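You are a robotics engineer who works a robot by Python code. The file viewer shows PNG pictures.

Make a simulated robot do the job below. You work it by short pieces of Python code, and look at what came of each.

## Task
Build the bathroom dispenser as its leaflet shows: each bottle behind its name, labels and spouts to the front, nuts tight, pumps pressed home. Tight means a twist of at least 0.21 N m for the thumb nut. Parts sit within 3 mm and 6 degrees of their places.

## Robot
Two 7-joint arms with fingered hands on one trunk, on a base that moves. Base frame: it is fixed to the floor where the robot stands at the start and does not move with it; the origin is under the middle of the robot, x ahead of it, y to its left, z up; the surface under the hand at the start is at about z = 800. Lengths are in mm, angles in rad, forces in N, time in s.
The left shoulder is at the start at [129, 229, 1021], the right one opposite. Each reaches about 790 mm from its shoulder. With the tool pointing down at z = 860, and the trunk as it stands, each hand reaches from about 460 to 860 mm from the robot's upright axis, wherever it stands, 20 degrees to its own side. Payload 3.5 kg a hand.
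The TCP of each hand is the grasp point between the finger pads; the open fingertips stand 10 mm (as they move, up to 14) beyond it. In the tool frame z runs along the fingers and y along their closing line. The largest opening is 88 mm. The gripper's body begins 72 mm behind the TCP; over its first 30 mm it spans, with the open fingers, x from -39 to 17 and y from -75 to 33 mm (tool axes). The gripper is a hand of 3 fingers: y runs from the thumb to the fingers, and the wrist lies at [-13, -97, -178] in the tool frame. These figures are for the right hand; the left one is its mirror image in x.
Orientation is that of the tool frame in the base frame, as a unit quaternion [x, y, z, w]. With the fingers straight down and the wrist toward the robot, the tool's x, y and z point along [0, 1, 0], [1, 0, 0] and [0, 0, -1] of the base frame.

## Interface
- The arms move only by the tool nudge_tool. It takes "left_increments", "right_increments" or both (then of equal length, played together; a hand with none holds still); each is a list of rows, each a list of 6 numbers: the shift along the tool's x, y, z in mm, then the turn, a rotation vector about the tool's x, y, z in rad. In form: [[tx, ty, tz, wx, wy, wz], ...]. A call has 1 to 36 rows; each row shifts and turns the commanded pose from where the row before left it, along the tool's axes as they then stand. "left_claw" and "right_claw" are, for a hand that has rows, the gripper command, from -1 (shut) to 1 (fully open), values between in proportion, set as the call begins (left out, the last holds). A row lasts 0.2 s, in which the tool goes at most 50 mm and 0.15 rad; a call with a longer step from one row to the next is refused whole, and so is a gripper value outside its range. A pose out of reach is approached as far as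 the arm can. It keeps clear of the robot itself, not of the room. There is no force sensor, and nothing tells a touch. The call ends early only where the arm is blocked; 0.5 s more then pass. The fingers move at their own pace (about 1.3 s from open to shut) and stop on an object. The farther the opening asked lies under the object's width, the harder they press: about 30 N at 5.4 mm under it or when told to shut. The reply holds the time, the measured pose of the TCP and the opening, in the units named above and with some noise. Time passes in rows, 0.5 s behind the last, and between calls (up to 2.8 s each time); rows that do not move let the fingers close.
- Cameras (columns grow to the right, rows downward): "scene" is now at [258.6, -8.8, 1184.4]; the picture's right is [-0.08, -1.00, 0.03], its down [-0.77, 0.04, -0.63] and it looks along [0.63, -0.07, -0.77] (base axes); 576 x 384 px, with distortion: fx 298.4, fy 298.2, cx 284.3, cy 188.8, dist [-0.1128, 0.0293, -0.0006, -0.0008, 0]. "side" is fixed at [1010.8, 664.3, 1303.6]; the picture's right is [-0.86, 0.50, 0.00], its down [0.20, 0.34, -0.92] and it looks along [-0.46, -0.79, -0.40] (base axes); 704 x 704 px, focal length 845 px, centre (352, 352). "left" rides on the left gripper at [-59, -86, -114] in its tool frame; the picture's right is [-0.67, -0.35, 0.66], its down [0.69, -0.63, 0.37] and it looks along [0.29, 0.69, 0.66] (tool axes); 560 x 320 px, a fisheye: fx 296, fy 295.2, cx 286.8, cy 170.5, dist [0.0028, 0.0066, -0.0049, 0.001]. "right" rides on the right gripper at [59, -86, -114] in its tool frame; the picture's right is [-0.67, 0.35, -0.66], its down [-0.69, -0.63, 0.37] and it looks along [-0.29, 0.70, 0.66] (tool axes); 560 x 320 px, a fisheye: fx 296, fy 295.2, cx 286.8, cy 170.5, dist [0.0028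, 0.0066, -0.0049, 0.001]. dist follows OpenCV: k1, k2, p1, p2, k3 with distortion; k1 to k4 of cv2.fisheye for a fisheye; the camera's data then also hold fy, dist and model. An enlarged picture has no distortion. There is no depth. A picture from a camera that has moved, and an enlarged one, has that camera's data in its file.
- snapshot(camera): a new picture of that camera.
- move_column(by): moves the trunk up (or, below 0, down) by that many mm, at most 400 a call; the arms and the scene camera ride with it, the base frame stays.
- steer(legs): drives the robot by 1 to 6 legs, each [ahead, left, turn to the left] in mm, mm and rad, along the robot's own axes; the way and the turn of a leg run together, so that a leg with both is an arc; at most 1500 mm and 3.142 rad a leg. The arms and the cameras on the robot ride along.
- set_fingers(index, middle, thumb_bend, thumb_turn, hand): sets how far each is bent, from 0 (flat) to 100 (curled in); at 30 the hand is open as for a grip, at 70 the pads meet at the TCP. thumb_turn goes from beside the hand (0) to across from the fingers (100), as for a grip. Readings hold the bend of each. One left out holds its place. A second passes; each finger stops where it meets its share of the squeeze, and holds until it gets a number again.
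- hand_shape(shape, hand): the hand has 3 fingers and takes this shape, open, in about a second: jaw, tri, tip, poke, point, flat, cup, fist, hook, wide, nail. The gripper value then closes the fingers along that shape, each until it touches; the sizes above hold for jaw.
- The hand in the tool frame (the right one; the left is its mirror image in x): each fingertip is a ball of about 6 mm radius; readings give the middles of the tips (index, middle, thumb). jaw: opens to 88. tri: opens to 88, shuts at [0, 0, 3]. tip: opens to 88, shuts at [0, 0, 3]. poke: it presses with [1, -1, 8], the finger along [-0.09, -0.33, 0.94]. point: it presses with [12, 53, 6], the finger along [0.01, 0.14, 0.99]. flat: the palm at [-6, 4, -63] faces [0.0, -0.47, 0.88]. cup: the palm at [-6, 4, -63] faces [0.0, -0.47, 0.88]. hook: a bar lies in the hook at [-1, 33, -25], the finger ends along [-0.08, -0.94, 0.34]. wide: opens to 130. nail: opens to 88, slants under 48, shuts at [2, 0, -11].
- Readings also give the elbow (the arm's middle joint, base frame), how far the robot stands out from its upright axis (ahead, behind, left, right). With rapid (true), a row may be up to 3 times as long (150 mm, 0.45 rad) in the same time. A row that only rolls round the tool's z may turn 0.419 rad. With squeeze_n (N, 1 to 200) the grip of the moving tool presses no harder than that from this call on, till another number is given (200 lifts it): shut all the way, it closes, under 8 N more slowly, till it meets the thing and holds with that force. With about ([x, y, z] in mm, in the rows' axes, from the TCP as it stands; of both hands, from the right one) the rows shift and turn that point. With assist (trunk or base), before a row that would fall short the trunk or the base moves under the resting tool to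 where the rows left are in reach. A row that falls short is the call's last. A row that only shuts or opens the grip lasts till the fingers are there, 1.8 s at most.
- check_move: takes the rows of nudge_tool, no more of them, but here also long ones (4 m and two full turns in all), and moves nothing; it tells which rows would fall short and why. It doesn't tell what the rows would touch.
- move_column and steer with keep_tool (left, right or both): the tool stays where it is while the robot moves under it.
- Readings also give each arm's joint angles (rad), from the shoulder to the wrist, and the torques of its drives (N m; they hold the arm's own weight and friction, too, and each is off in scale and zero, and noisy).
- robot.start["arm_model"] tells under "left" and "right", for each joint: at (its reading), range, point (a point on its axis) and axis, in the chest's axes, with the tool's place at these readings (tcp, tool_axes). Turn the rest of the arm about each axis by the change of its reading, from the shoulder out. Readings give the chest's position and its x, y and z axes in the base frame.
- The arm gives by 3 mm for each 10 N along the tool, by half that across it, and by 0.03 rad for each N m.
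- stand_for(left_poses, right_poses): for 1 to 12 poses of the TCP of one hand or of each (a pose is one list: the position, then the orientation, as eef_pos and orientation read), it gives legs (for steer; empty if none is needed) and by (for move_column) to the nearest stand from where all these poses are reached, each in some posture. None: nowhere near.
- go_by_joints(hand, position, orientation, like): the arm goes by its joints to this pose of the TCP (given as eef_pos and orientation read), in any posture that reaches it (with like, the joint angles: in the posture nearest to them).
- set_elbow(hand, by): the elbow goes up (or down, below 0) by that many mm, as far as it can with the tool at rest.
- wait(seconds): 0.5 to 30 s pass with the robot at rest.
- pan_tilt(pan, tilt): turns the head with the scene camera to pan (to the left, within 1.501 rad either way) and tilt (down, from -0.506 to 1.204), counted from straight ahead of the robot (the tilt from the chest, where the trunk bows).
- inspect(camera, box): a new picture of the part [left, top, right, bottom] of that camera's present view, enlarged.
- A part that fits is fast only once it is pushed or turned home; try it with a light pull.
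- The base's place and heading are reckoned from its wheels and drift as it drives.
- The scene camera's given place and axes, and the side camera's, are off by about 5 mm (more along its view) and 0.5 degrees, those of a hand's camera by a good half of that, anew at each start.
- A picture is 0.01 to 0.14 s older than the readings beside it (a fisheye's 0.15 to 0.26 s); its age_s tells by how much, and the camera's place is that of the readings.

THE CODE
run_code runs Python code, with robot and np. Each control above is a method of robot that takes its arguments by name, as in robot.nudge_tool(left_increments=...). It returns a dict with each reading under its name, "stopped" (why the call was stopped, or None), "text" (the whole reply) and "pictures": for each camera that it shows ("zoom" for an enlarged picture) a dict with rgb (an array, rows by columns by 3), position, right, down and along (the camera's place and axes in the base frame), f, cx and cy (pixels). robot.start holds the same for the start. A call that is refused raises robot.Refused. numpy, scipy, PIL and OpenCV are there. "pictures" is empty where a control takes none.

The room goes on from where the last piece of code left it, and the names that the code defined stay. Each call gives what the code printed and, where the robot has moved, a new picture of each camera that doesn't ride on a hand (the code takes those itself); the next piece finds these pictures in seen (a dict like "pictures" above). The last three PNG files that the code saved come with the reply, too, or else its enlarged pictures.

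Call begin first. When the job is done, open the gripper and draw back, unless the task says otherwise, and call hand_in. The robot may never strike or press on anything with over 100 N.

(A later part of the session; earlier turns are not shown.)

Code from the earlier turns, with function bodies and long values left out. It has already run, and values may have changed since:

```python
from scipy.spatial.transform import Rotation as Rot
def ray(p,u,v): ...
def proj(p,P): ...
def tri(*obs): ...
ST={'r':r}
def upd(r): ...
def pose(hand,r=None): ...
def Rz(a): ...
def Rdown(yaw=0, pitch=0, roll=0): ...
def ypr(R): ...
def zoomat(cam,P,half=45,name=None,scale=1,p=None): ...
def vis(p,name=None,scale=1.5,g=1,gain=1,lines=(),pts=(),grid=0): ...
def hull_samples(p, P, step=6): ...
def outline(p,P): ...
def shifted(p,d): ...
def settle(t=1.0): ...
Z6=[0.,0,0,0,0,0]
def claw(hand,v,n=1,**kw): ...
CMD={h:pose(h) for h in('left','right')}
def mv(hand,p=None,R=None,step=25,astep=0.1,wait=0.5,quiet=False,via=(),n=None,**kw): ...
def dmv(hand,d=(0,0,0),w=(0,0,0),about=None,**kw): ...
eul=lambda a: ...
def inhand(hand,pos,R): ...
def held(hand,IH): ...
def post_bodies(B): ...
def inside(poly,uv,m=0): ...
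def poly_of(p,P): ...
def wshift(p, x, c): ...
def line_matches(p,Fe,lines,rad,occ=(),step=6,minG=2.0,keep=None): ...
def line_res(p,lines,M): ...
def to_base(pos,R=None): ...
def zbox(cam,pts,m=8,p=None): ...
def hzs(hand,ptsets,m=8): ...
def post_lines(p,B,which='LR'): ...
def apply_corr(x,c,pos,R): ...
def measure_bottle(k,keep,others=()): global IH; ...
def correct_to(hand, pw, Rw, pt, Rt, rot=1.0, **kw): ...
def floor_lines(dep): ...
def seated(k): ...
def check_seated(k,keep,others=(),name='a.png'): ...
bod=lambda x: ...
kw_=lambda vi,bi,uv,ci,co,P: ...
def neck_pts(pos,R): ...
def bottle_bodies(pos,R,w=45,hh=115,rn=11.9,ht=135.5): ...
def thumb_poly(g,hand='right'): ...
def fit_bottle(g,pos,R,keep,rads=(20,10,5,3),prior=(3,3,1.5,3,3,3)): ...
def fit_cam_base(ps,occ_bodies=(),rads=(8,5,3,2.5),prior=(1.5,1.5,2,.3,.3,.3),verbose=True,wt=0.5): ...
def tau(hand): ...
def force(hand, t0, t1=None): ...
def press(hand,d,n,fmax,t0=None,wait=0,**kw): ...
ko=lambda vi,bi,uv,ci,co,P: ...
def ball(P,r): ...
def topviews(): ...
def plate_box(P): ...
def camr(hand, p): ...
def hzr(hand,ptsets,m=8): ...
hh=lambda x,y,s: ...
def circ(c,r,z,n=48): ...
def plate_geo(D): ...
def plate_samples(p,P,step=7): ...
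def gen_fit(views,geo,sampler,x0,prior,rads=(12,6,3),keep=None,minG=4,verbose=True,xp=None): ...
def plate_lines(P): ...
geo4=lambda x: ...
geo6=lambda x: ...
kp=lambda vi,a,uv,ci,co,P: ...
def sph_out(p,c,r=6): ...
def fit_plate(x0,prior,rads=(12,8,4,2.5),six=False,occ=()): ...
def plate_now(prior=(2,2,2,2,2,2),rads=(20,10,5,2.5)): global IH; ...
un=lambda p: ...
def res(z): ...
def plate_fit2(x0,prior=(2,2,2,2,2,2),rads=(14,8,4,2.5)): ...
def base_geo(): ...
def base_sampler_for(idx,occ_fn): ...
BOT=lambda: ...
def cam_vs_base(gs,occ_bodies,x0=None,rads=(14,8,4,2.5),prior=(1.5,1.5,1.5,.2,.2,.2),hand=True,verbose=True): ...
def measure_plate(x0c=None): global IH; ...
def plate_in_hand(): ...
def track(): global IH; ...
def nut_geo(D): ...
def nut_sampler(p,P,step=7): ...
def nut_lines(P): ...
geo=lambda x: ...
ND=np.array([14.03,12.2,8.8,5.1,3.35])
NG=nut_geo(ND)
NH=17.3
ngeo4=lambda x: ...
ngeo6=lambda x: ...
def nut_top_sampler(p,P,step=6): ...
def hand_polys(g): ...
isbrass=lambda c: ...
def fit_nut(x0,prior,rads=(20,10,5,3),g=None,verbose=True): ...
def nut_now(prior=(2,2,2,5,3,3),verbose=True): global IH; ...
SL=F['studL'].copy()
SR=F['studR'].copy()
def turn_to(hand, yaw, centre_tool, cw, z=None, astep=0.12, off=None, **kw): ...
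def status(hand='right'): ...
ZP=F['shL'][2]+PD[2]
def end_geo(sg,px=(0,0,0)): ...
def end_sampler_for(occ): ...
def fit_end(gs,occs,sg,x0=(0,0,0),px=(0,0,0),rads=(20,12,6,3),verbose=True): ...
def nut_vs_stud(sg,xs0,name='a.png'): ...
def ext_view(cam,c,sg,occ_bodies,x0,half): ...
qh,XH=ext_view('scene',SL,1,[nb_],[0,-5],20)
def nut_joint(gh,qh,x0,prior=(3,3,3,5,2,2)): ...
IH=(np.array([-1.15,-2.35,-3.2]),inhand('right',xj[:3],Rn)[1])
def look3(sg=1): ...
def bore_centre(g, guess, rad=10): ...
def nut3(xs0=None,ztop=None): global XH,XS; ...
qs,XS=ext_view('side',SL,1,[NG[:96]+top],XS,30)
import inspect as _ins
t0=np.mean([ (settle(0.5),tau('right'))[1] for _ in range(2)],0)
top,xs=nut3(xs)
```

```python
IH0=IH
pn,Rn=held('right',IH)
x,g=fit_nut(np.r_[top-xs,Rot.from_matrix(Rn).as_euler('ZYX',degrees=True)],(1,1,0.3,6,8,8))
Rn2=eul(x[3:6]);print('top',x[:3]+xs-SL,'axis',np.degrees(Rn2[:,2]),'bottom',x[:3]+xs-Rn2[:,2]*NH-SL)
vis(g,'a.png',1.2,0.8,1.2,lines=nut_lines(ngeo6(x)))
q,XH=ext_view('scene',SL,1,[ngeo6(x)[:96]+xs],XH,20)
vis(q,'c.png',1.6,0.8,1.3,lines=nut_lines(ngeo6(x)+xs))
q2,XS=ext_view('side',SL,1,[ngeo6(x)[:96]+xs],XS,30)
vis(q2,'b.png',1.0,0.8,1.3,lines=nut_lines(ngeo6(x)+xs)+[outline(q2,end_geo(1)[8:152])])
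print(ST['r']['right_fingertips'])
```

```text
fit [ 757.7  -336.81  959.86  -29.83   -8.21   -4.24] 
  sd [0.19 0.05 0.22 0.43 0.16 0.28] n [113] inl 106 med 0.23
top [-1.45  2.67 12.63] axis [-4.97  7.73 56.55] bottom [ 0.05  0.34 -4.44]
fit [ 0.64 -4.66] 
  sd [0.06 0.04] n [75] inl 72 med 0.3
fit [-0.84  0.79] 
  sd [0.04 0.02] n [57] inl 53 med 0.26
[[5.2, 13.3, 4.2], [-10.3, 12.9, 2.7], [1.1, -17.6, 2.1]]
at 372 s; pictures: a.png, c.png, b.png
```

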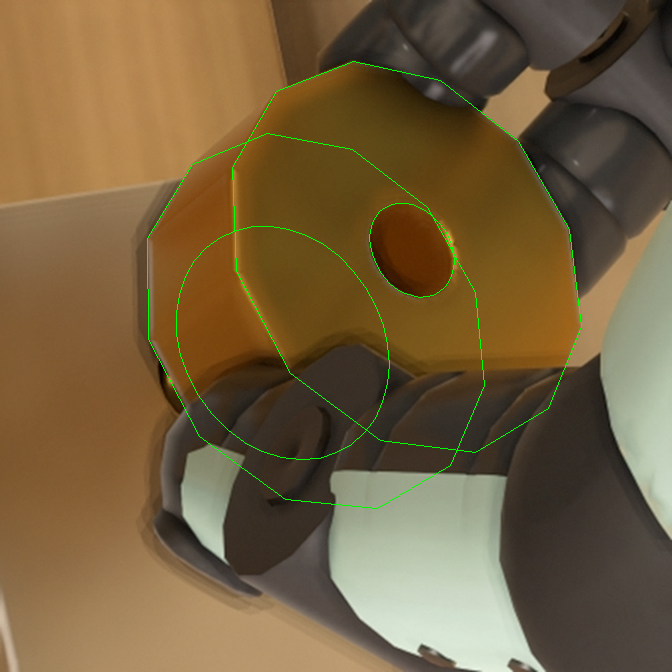

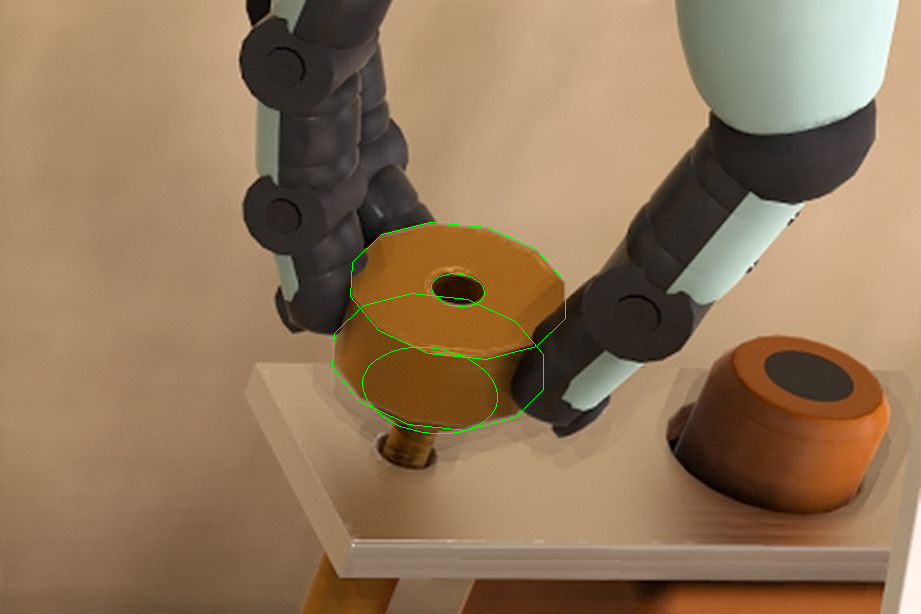

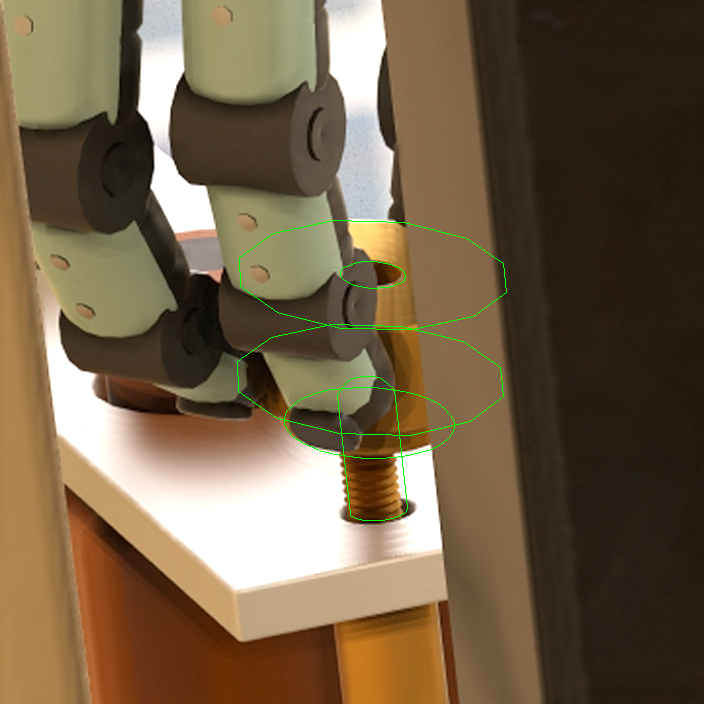

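```python
def nutL(x0=None,side=False,prior=(1,1,0.3,6,8,8)):
    # full pose of the nut at the left stud
    global xs,XH,XS,IH
    pn,Rn=held('right',IH);nb_=NG[:96]@Rn.T+pn
    g=hzs('right',[ball(pn-[0,0,6],20)],4)[0]
    g2=hzs('right',[ball(SL-[0,10,12],40)],4)[0]
    xs=fit_end([g2],[hand_polys(g2)+[poly_of(g2,nb_)]],1,xs,rads=(14,8,5,3),verbose=False)
    gh=shifted(g,xs)
    sh=np.zeros(3);q=zoomat('scene',SL+[0,0,3],20)
    a=np.array(ray(q,*proj(q,SL))[1]);e1=np.cross(a,[0,0,1]);e1/=np.linalg.norm(e1);e2=np.cross(a,e1)
    o={id(q['rgb']):[poly_of(q,nb_+xs)]};P=end_geo(1);fn=lambda x:shifted(q,x[0]*e1+x[1]*e2)
    XH=gen_fit([(q,fn)],lambda x:P,end_sampler_for(o),XH,[5,5],rads=(30,16,8,4,3),minG=3,verbose=False);qh=fn(XH)
    u1=bore_centre(gh,pn+xs,14);u2=bore_centre(qh,pn+xs,7)
    top,e=tri((gh,*u1),(qh,*u2))
    x,g=fit_nut(np.r_[top-xs,Rot.from_matrix(Rn).as_euler('ZYX',degrees=True)],prior,g=g,verbose=False)
    R=eul(x[3:6]);IH=inhand('right',x[:3],R)
    print('top',(x[:3]+xs-SL).round(2),'tri',(top-SL).round(2),'tilt',np.degrees(R[:2,2]).round(1),'bottom',(x[:3]+xs-R[:,2]*NH-SL).round(2),'yaw %.1f'%x[3],'in tool',IH[0].round(2),'xs',xs)
    vis(g,'a.png',1.0,0.8,1.2,lines=nut_lines(ngeo6(x)));vis(qh,'c.png',1.4,0.8,1.3,lines=nut_lines(ngeo6(x)+xs))
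    return x
IH=inhand('right',x[:3],eul(x[3:6]))
dmv('right',(1.0,-1.6,0),wait=0.5);print(force('right',t0))
x=nutL()
```

```text
right cmd [ 760.63 -338.52  957.1 ] [45.  0.  0.] err [-0.33  2.62 -0.8 ] [-0.08  0.41 -0.18] gap 15.4 q [ 2.07  1.53 -2.    1.41  2.52 -0.9  -0.27] elb [ 430. -509. 1183.] clr (100, 58, 204)
[ 2.48 -0.52  0.06]
top [-1.    1.7  12.47] tri [-1.08  1.77 12.56] tilt [-2.3  5.5] bottom [-0.3   0.05 -4.74] yaw -29.6 in tool [ 1.27 -1.38 -2.74] xs [-0.82  3.38 -1.98]
at 373 s; pictures: scene, side, a.png, c.png
```

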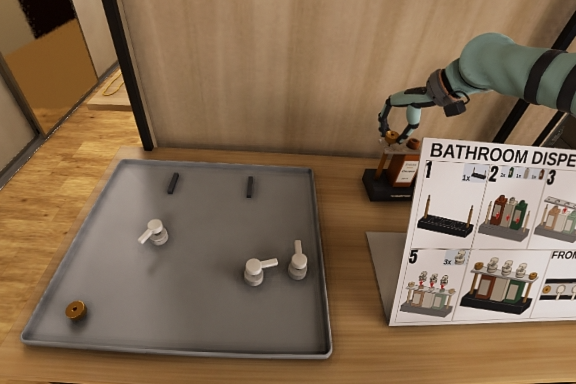

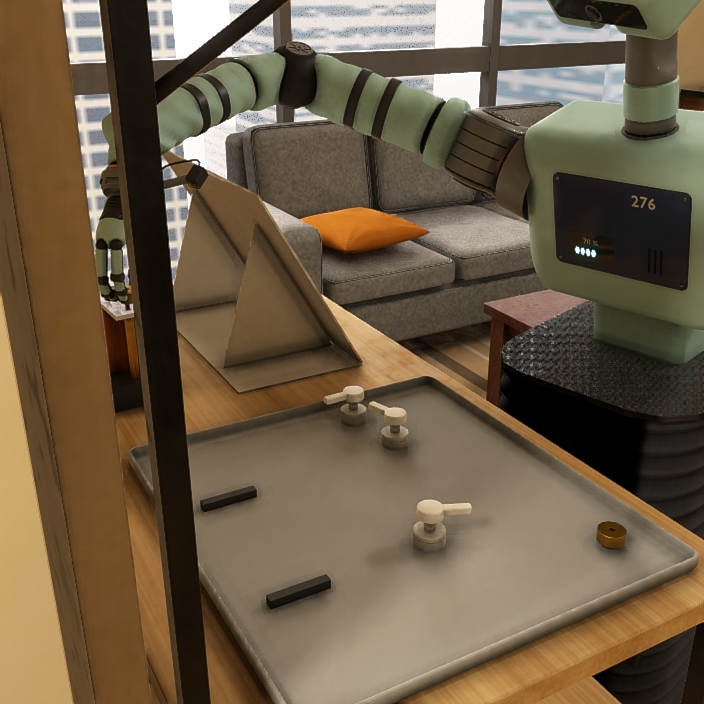

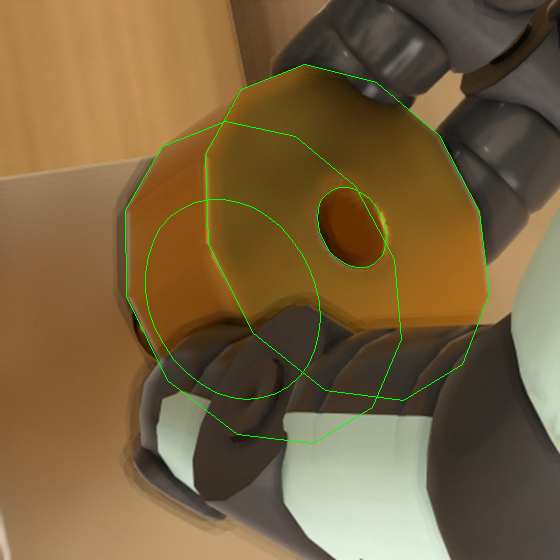

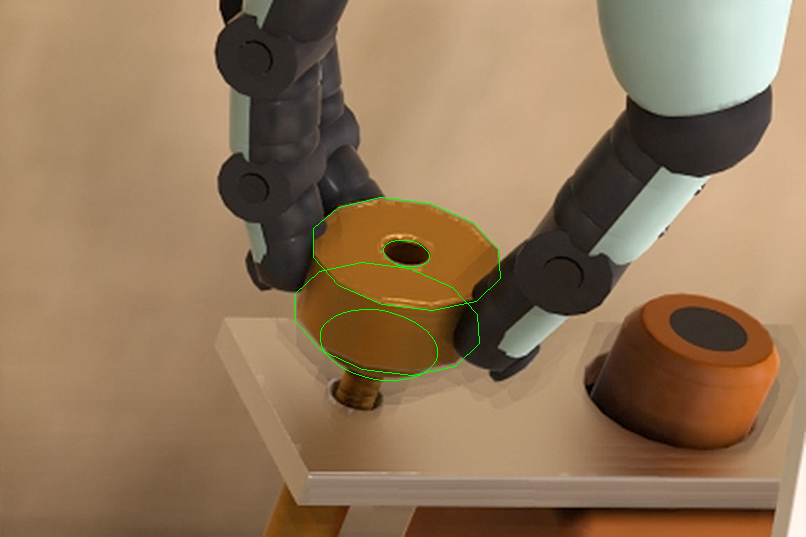

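```python
dmv('right',(0.0,-0.4,0.5),wait=0.5)
claw('right',-0.3,squeeze_n=20);settle(0.8)
print(ST['r']['right_finger_gap'],ST['r']['right_fingertips'])
x=nutL(prior=(1,1,0.3,8,8,8))
```

```text
right cmd [ 760.63 -338.92  957.6 ] [45.  0.  0.] err [ 0.17  2.12 -1.2 ] [-0.08  0.41 -0.18] gap 15.4 q [ 2.07  1.53 -1.99  1.4   2.52 -0.91 -0.27] elb [ 431. -508. 1183.] clr (100, 59, 204)
right gap 31.5 tips [[5.4, 22.7, 2.4], [-9.4, 22.2, 3.0], [-0.6, -22.8, 2.7]] bend [56.0, 56.0, 55.0, 100.0] None
31.1 [[5.4, 22.7, 2.4], [-9.6, 21.2, 3.1], [-0.1, -22.5, 2.0]]
top [ 2.07  2.49 13.76] tri [ 1.79  1.8  13.73] tilt [-2.7  6.3] bottom [ 2.88  0.59 -3.42] yaw -27.7 in tool [ 0.6   1.51 -3.68] xs [-0.26  3.   -2.13]
at 376 s; pictures: scene, side, a.png, c.png
```

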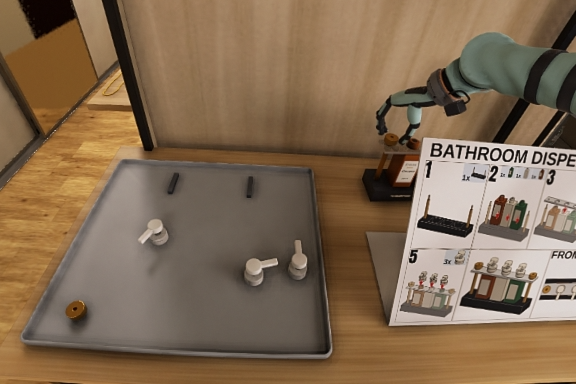

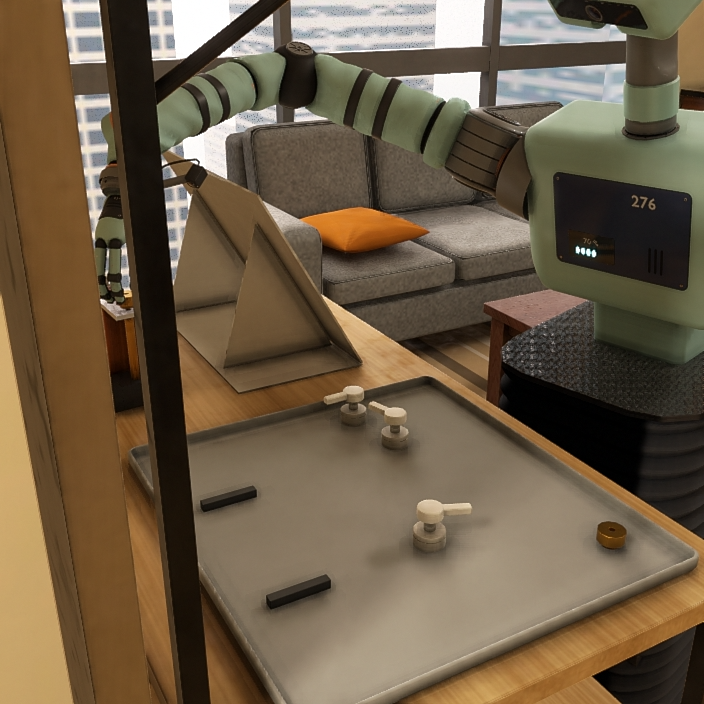

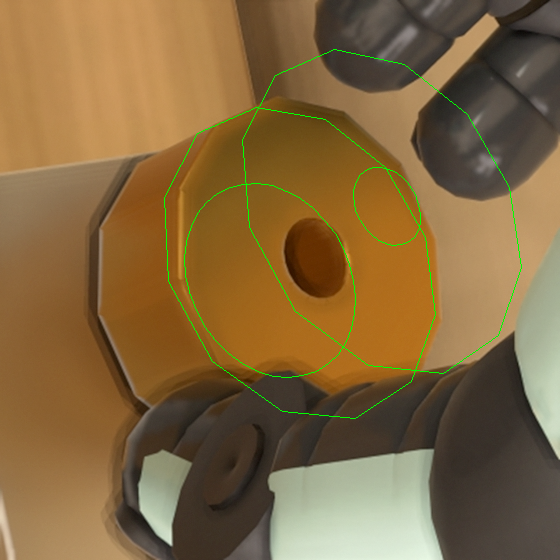

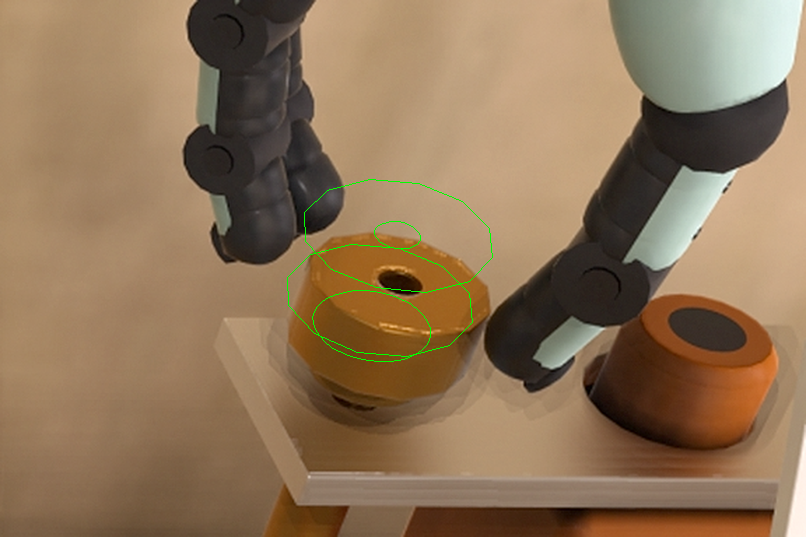

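```python
def nut_on(sg,h0,yaw0=None,show=True,xs0=None,free=True,scene=False):
    # nut assumed near the stud axis; h = top of nut above the stud top
    global xs
    c=SL if sg>0 else SR
    xs0=xs if xs0 is None else xs0
    top=c+[0,0,h0]
    g,g2=hzs('right',[ball(top-xs0-[0,0,6],22),ball(c-[0,sg*10,12],40)],4)
    xs=fit_end([g2],[hand_polys(g2)+[poly_of(g2,NG[:96]*1.08+top-xs0)]],sg,xs0,rads=(14,8,5,3),verbose=False)
    gh=shifted(g,xs)
    # bore centre -> height on the axis
    u=bore_centre(gh,top,20)
    o,a=ray(gh,*u);o=np.array(o);a=np.array(a);t=((c-o)[:2]@a[:2])/(a[:2]@a[:2]);P=o+t*a
    best=None
    for y0 in ([0,10,20] if yaw0 is None else [yaw0]):
        x,_=fit_nut(np.r_[P-xs,y0],(0.5,0.5,0.5,10),rads=(14,8,5,3),g=g,verbose=False)
        best=x if best is None else best
        if yaw0 is None: print(x-np.r_[c-xs,0])
    x=best
    print('on axis: h %.2f'%(P[2]-c[2]),'miss',(P-c)[:2].round(2),'| fit',(x[:3]+xs-c).round(2),'yaw %.1f'%x[3],'boss over plate %.2f'%(P[2]-NH-ZP),'xs',xs)
    if show: vis(g,'a.png',1.0,0.8,1.2,lines=nut_lines(ngeo4(x)))
    return P[2]-c[2],x[3]
xs=np.array([-0.3,3.0,-2.1])
h,yw=nut_on(1,6.5)
Pn=NG@Rz(yw).T+SL+[0,0,h]
q,XH=ext_view('scene',SL,1,[Pn[:96]],XH,20);vis(q,'c.png',1.6,0.8,1.3,lines=nut_lines(Pn))
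q2,XS=ext_view('side',SL,1,[Pn[:96]],XS,30);vis(q2,'b.png',1.0,0.8,1.3,lines=nut_lines(Pn))
```

```text
[0.98 0.59 5.05 2.07]
[0.98 0.59 5.05 2.06]
[ 0.98  0.59  5.05 32.07]
on axis: h 6.30 miss [-0.06  0.32] | fit [0.98 0.59 5.05] yaw 2.1 boss over plate 3.62 xs [-0.26  3.05 -2.13]
fit [ 0.6  -4.67] 
  sd [0.06 0.04] n [70] inl 69 med 0.24
fit [-0.83  0.79] 
  sd [0.04 0.02] n [59] inl 53 med 0.26
at 376 s; pictures: a.png, c.png, b.png
```

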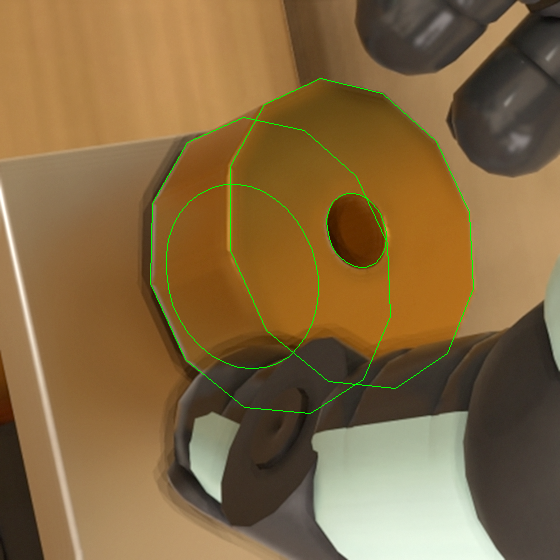

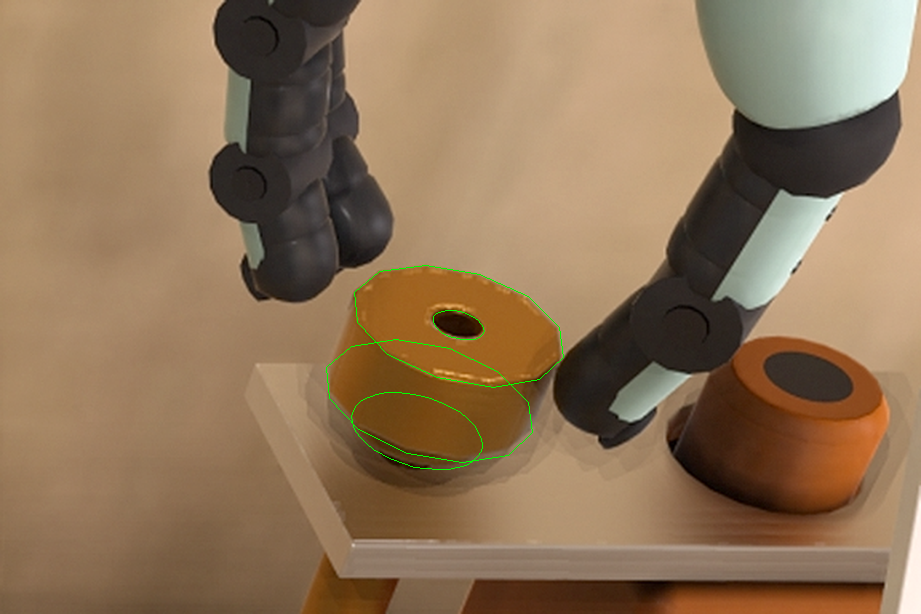

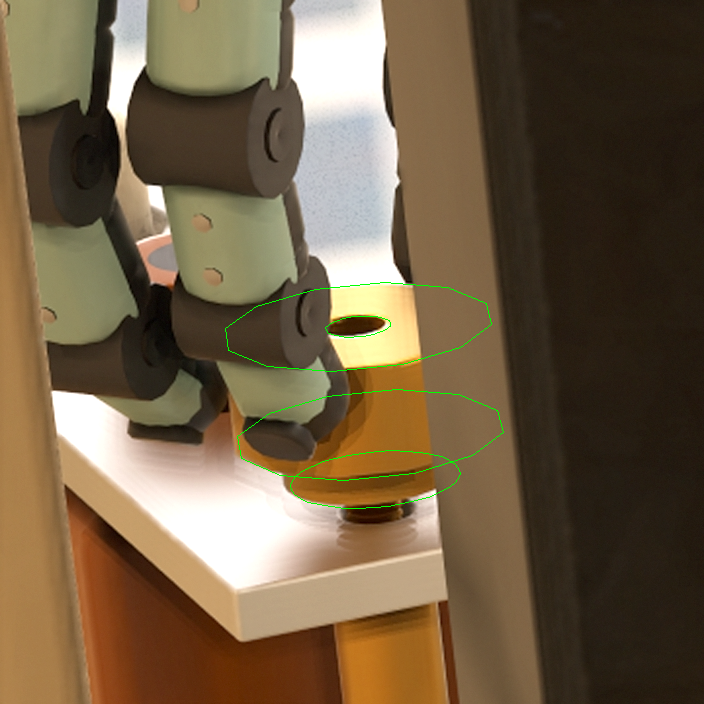

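```python
CT=np.array([-1.3,-1.8,0])
claw('right',-0.18);settle(0.5)
XSY={}
def centre_at(c,yaw,z,off,**kw):
    R=Rdown(yaw);p=np.r_[c[:2]-off[:2],0]-R@np.r_[CT[:2],0];p[2]=z-off[2]
    return mv('right',p,R,**kw)
centre_at(SL,45,949.5,np.array([-0.2,2.6,-2.0]),step=4)
for yw in (45,15,-15,-45,-75):
    if yw!=45:
        turn_to('right',yw,CT,SL-np.array([0,2,0]));settle(0.5)
    status()
    h,ny=nut_on(1,6.3,2.0,show=(yw==-75));XSY[yw]=xs.copy()
print(XSY)
```

```text
right gap 35.0 tips [[5.2, 23.1, 2.8], [-8.5, 23.2, 3.3], [0.0, -23.8, 1.4]] bend [54.0, 53.0, 55.0, 100.0] None
right cmd [ 759.51 -337.33  951.5 ] [45.  0.  0.] err [ 1.69  2.43 -1.5 ] [-0.08  0.41 -0.18] gap 35.2 q [ 2.06  1.52 -1.99  1.41  2.52 -0.89 -0.27] elb [ 434. -509. 1182.] clr (96, 57, 207)
cmd [ 759.51 -337.33  951.5 ] 45.0 err [ 1.69  2.43 -1.5 ] [-0.08  0.41 -0.18] q [ 2.06  1.52 -1.99  1.41  2.52 -0.89 -0.27] elbz 1182.4 clr (96, 57, 207) tau [0.23 0.27 0.05]
on axis: h 6.44 miss [-0.05  0.25] | fit [0.8  0.46 5.47] yaw 1.8 boss over plate 3.77 xs [ 0.11  3.06 -1.72]
cmd [ 760.36 -337.2   951.5 ] 15.0 err [-0.86  1.4  -1.9 ] [-0.13  0.39 -0.21] q [ 2.28  1.53 -2.22  1.62  1.89 -0.79  0.72] elbz 1202.9 clr (92, 61, 205) tau [0.02 0.24 0.02]
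on axis: h 6.31 miss [0.42 1.2 ] | fit [0.39 1.31 6.3 ] yaw 1.2 boss over plate 3.63 xs [-2.02  3.45 -1.62]
cmd [ 761.03 -338.13  951.5 ] -15.0 err [-0.33  2.03 -1.3 ] [-0.05  0.25  0.21] q [ 2.26  1.45 -2.16  1.67  1.66 -1.13  1.59] elbz 1209.1 clr (93, 97, 200) tau [-0.2   0.03  0.03]
on axis: h 6.88 miss [0.02 0.02] | fit [ 0.35 -0.25  6.36] yaw 1.2 boss over plate 4.21 xs [-1.31  2.04 -0.8 ]
cmd [ 761.14 -339.27  951.5 ] -45.0 err [-0.64  2.17 -0.6 ] [-0.19  0.17 -0.23] q [ 2.24  1.28 -2.16  1.57  1.84 -1.51  2.2 ] elbz 1218.0 clr (104, 151, 184) tau [-0.35 -0.1   0.04]
on axis: h 7.04 miss [-0.09 -0.02] | fit [-0.18  0.51  7.64] yaw 1.3 boss over plate 4.36 xs [-2.05  2.92  0.2 ]
cmd [ 760.67 -340.32  951.5 ] -75.0 err [-0.87  3.42 -0.4 ] [0.04 0.58 0.17] q [ 2.23  1.09 -2.24  1.32  2.21 -1.8   2.63] elbz 1218.5 clr (121, 200, 171) tau [-0.31 -0.28  0.03]
on axis: h 6.80 miss [-0.12  0.04] | fit [-0.04  0.21  7.01] yaw 1.6 boss over plate 4.12 xs [-2.02  2.8  -0.67]
{45: array([ 0.11,  3.06, -1.72]), 15: array([-2.02,  3.45, -1.62]), -15: array([-1.31,  2.04, -0.8 ]), -45: array([-2.05,  2.92,  0.2 ]), -75: array([-2.02,  2.8 , -0.67])}
at 387 s; pictures: scene, side, a.png
```

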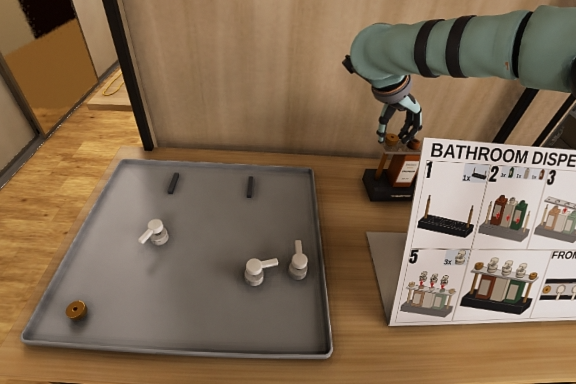

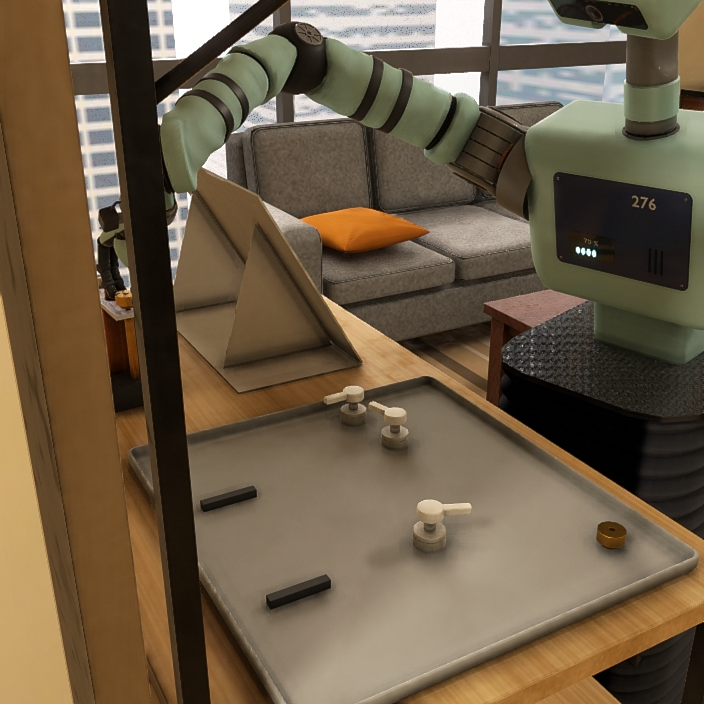

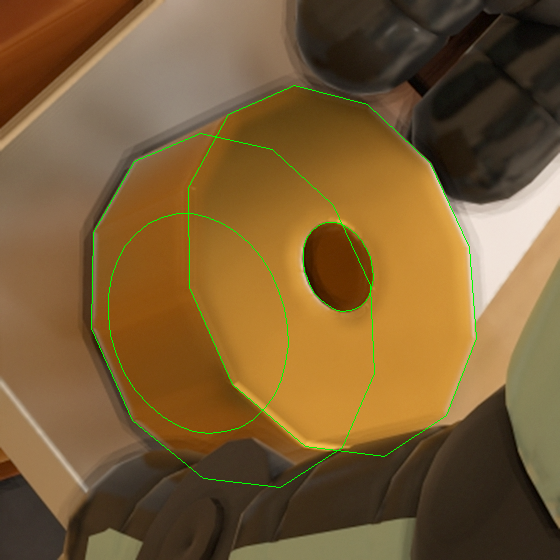

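```python
OFFC=np.array([-1.8,2.8,-0.8])
turn_to('right',45,CT,SL-np.array([0.1,3,0]));settle(0.5);status()
h,ny=nut_on(1,6.5,2.0,show=False)
o45=xs.copy()
pn=SL+[0,0,h];print('nut in tool',inhand('right',pn-xs,np.eye(3))[0])
```

```text
cmd [ 759.21 -337.73  951.5 ] 45.0 err [-0.61  1.83 -1.4 ] [-0.12  0.3  -0.03] q [ 1.81  1.56 -1.65  1.43  2.38 -0.98 -0.16] elbz 1159.4 clr (87, 56, 219) tau [0.2  0.3  0.08]
on axis: h 6.82 miss [-0.    0.02] | fit [0.56 0.2  6.13] yaw 1.6 boss over plate 4.14 xs [-1.37  2.45 -1.49]
nut in tool [-1.95 -0.37 -2.2 ]
at 391 s; pictures: scene, side, 954_zoom.png, 955_zoom.png
```

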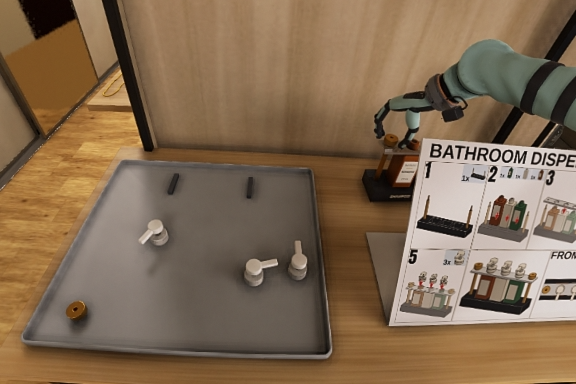

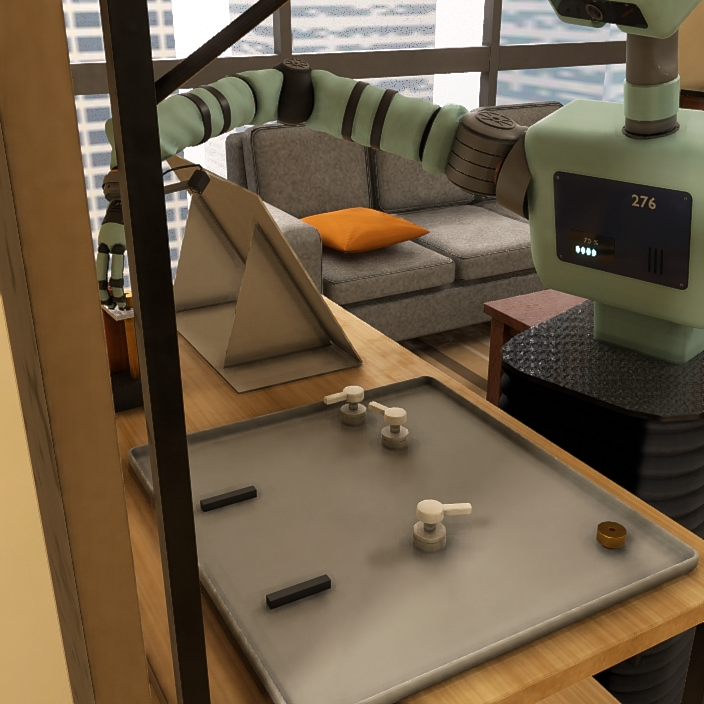

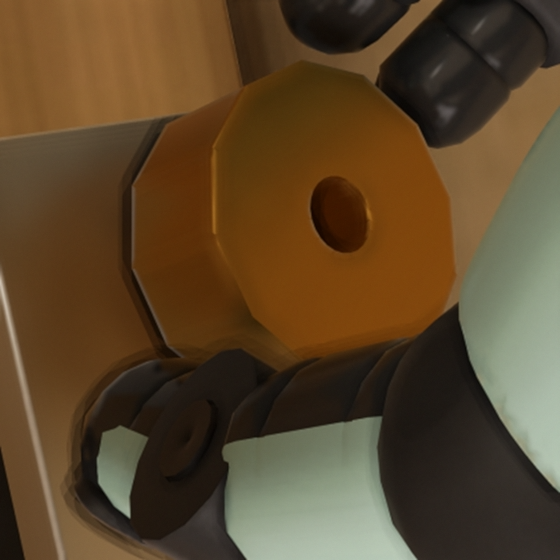

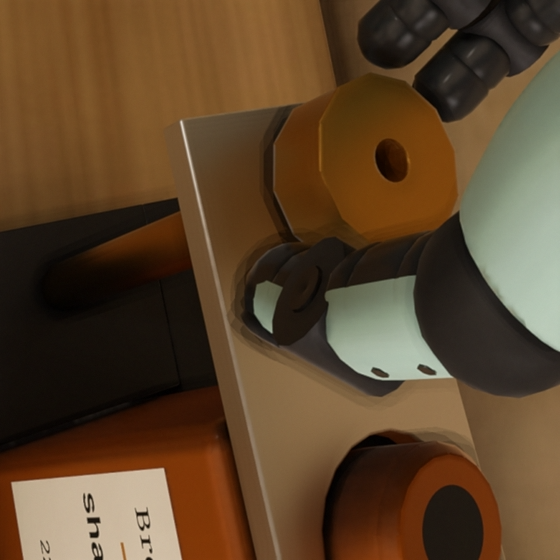

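```python
OFFL=np.array([-1.5,2.7,-1.2])
def stroke(c,off,ztrue,y0=45,y1=-75,parts=2,push=1.0,dz=0.4,sq=20,tmax=0.2,openv=-0.18,astep=0.12,release=True):
    cw=c-off
    if abs(ypr(CMD['right'][1])[0]-y0)>0.5:
        turn_to('right',y0,CT,cw,z=ztrue-off[2],astep=0.14)
    else: centre_at(c,y0,ztrue,off,quiet=True,wait=0)
    tq0=tau('right')[6]
    r=upd(robot.nudge_tool(right_increments=[Z6],right_claw=-1,squeeze_n=sq));settle(0.5)
    print(' grip gap',ST['r']['right_finger_gap'],ST['r']['right_fingertips'],'tau7 open %.2f shut %.2f'%(tq0,tau('right')[6]))
    z0=CMD['right'][0][2]-push
    out=[];hit=False
    for i in range(1,parts+1):
        yw=y0+(y1-y0)*i/parts
        r=turn_to('right',yw,CT,cw,z=z0-dz*i/parts,astep=astep)
        t=tau('right');out.append('%d:%.2f g%.1f'%(yw,t[6],ST['r']['right_finger_gap']))
        if abs(t[6]-0.03)>tmax or r['stopped']: hit=True;break
    print('  ',out,'err',(pose('right')[0]-CMD['right'][0]).round(1),'elbz',ST['r']['right_elbow'][2])
    if release and not hit:
        upd(robot.nudge_tool(right_increments=[Z6],right_claw=openv));settle(0.5)
    return hit
stroke(SL,OFFL,949.0,parts=4,push=1.5)
h,ny=nut_on(1,6.3,2.0)
```

```text
grip gap 19.8 [[5.6, 15.8, 3.1], [-9.3, 16.5, 3.0], [-0.1, -16.9, 1.8]] tau7 open 0.04 shut 0.04
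   ['15:0.10 g18.6', '-15:0.00 g17.9', '-45:-0.01 g20.0', '-75:0.07 g19.9'] err [-0.2  4.1  0.5] elbz 1218.1
on axis: h 6.53 miss [-0.03  0.01] | fit [0.01 0.1  6.63] yaw 4.1 boss over plate 3.86 xs [-2.9   2.61  0.27]
at 402 s; pictures: scene, side, a.png
```

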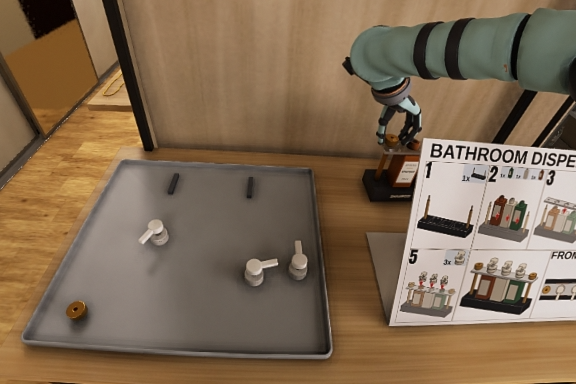

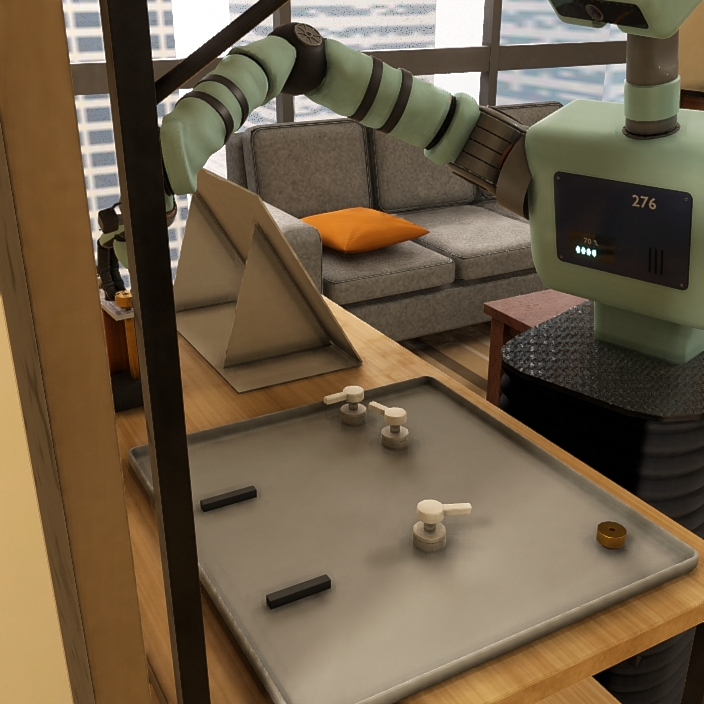

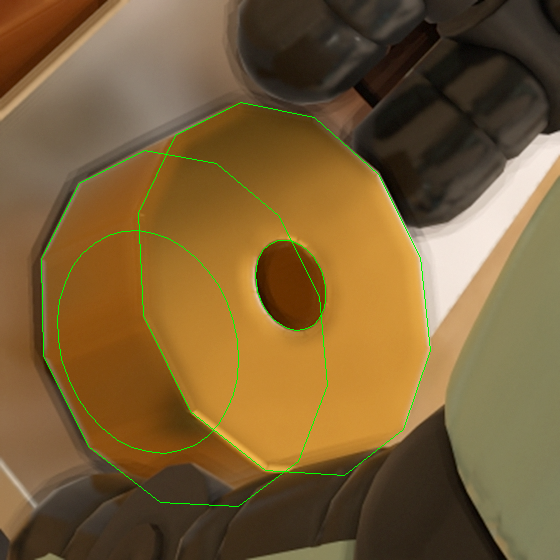

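```python
OFFL=np.array([-1.8,2.7,-0.8])
def sideL(h,yw):
    global XS
    Pn=NG@Rz(yw).T+SL+[0,0,h]
    q2,XS=ext_view('side',SL,1,[Pn[:96]],XS,30);vis(q2,'b.png',1.0,0.8,1.3,lines=nut_lines(Pn))
for k in range(3):
    hit=stroke(SL,OFFL,SL[2]+h-3.0,parts=2,push=1.0)
    if hit: break
    h,ny=nut_on(1,h-0.3,ny)
sideL(h,ny)
```

```text
grip gap 19.7 [[5.4, 14.8, 2.8], [-10.1, 14.9, 4.0], [-0.1, -16.9, 2.6]] tau7 open 0.07 shut 0.00
   ['-15:-0.09 g17.9', '-75:-0.11 g17.9'] err [0.  3.9 0.6] elbz 1219.5
on axis: h 6.34 miss [-0.14  0.05] | fit [-0.09  0.18  6.48] yaw 5.7 boss over plate 3.66 xs [-3.91  2.6   1.2 ]
 grip gap 20.2 [[5.0, 15.6, 3.8], [-10.2, 15.6, 2.6], [-0.3, -16.8, 1.3]] tau7 open 0.02 shut 0.04
   ['-15:-0.02 g21.0', '-75:-0.01 g19.8'] err [-2.7  3.1  0.5] elbz 1215.6
on axis: h 5.85 miss [-0.02  0.01] | fit [0.03 0.04 5.87] yaw 11.1 boss over plate 3.17 xs [-4.91  2.25  1.79]
 grip gap 18.9 [[5.9, 13.9, 2.4], [-9.3, 15.1, 3.2], [1.1, -16.0, 1.7]] tau7 open 0.09 shut 0.01
   ['-15:-0.09 g17.0', '-75:-0.20 g17.0'] err [-0.2  4.1  1.6] elbz 1215.1
fit [-1.7   1.17] 
  sd [0.03 0.03] n [69] inl 60 med 0.48
at 436 s; pictures: scene, side, a.png, b.png
```

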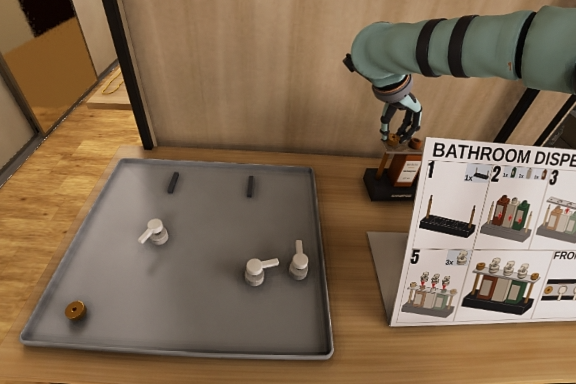

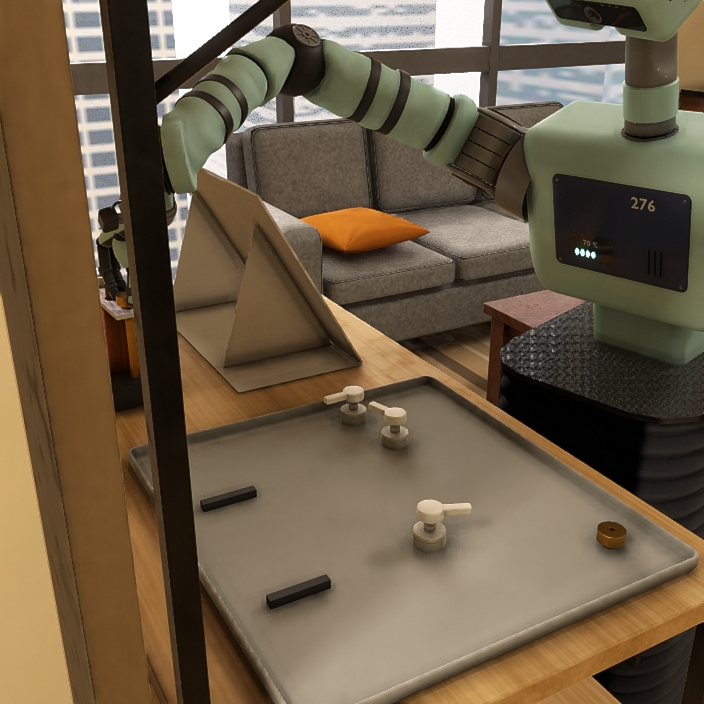

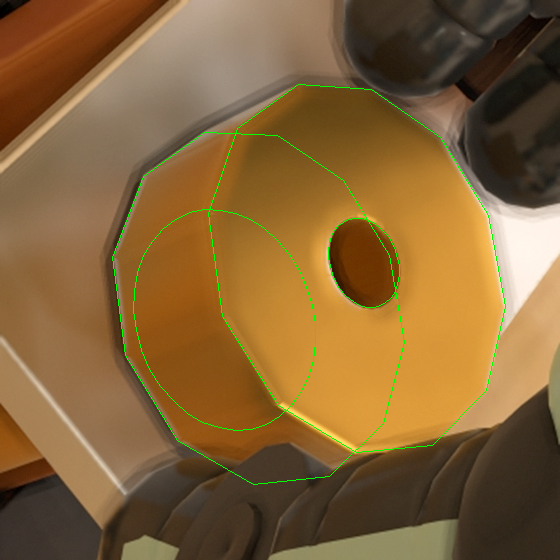

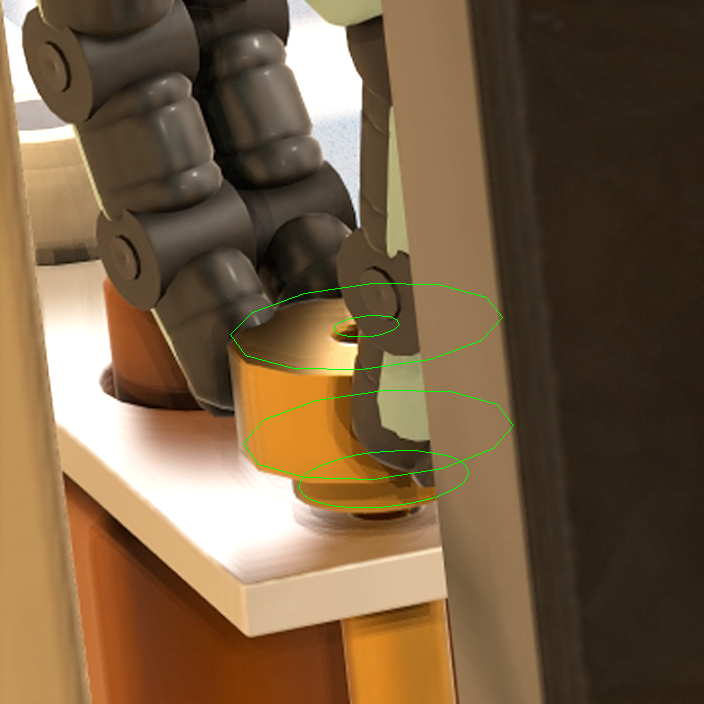

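```python
claw('right',-0.18);settle(0.8)
h,ny=nut_on(1,h-0.3,ny)
sideL(h,ny)
rr=ST['r'];print({k:v for k,v in rr.items() if k not in('pictures','text') and not k.startswith('left')})
Pn=NG@Rz(ny).T+SL+[0,0,h]
q,XH=ext_view('scene',SL,1,[Pn[:96]],XH,20);vis(q,'c.png',1.6,0.8,1.3,lines=nut_lines(Pn))
```

```text
right gap 36.9 tips [[5.0, 24.0, 3.2], [-10.2, 24.6, 2.8], [0.0, -26.0, 2.1]] bend [53.0, 54.0, 52.0, 100.0] None
on axis: h 5.56 miss [-0.06  0.02] | fit [-0.02 -0.02  5.5 ] yaw 14.9 boss over plate 2.89 xs [-4.05  2.92  2.45]
fit [-0.81  0.79] 
  sd [0.04 0.02] n [63] inl 58 med 0.32
{'stopped': None, 'time_s': 438.0, 'right_eef_pos': [760.6, -337.8, 949.5], 'right_orientation': [0.991, 0.131, -0.003, 0.0], 'right_finger_gap': 36.5, 'right_shape': 'jaw', 'right_bend': [53.0, 54.0, 52.0, 100.0], 'right_fingertips': [[5.0, 24.0, 3.2], [-10.2, 24.6, 2.8], [-0.1, -25.5, 1.6]], 'right_joint angles': [2.224, 1.098, -2.218, 1.328, 2.201, -1.813, 2.648], 'right_joint torques': [13.34, 1.06, 3.69, -2.88, -0.28, -0.29, 0.05], 'right_elbow': [486.4, -393.1, 1213.4], 'trunk travel left (down, up)': [-154.0, 301.0], 'robot x, y, heading': [70.6, -108.9, 0.259], 'stands out': [687.0, 252.0, 577.0, 460.0], 'chest position': [111.3, -96.6, 1071.2], 'chest axes': [[0.9373, 0.2518, -0.2409], [-0.2595, 0.9657, -0.0003], [0.2326, 0.0628, 0.9705]], 'head pan, tilt': [-0.298, 0.55]}
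fit [ 0.72 -4.76] 
  sd [0.06 0.04] n [63] inl 60 med 0.3
at 438 s; pictures: scene, side, a.png, b.png, c.png
```

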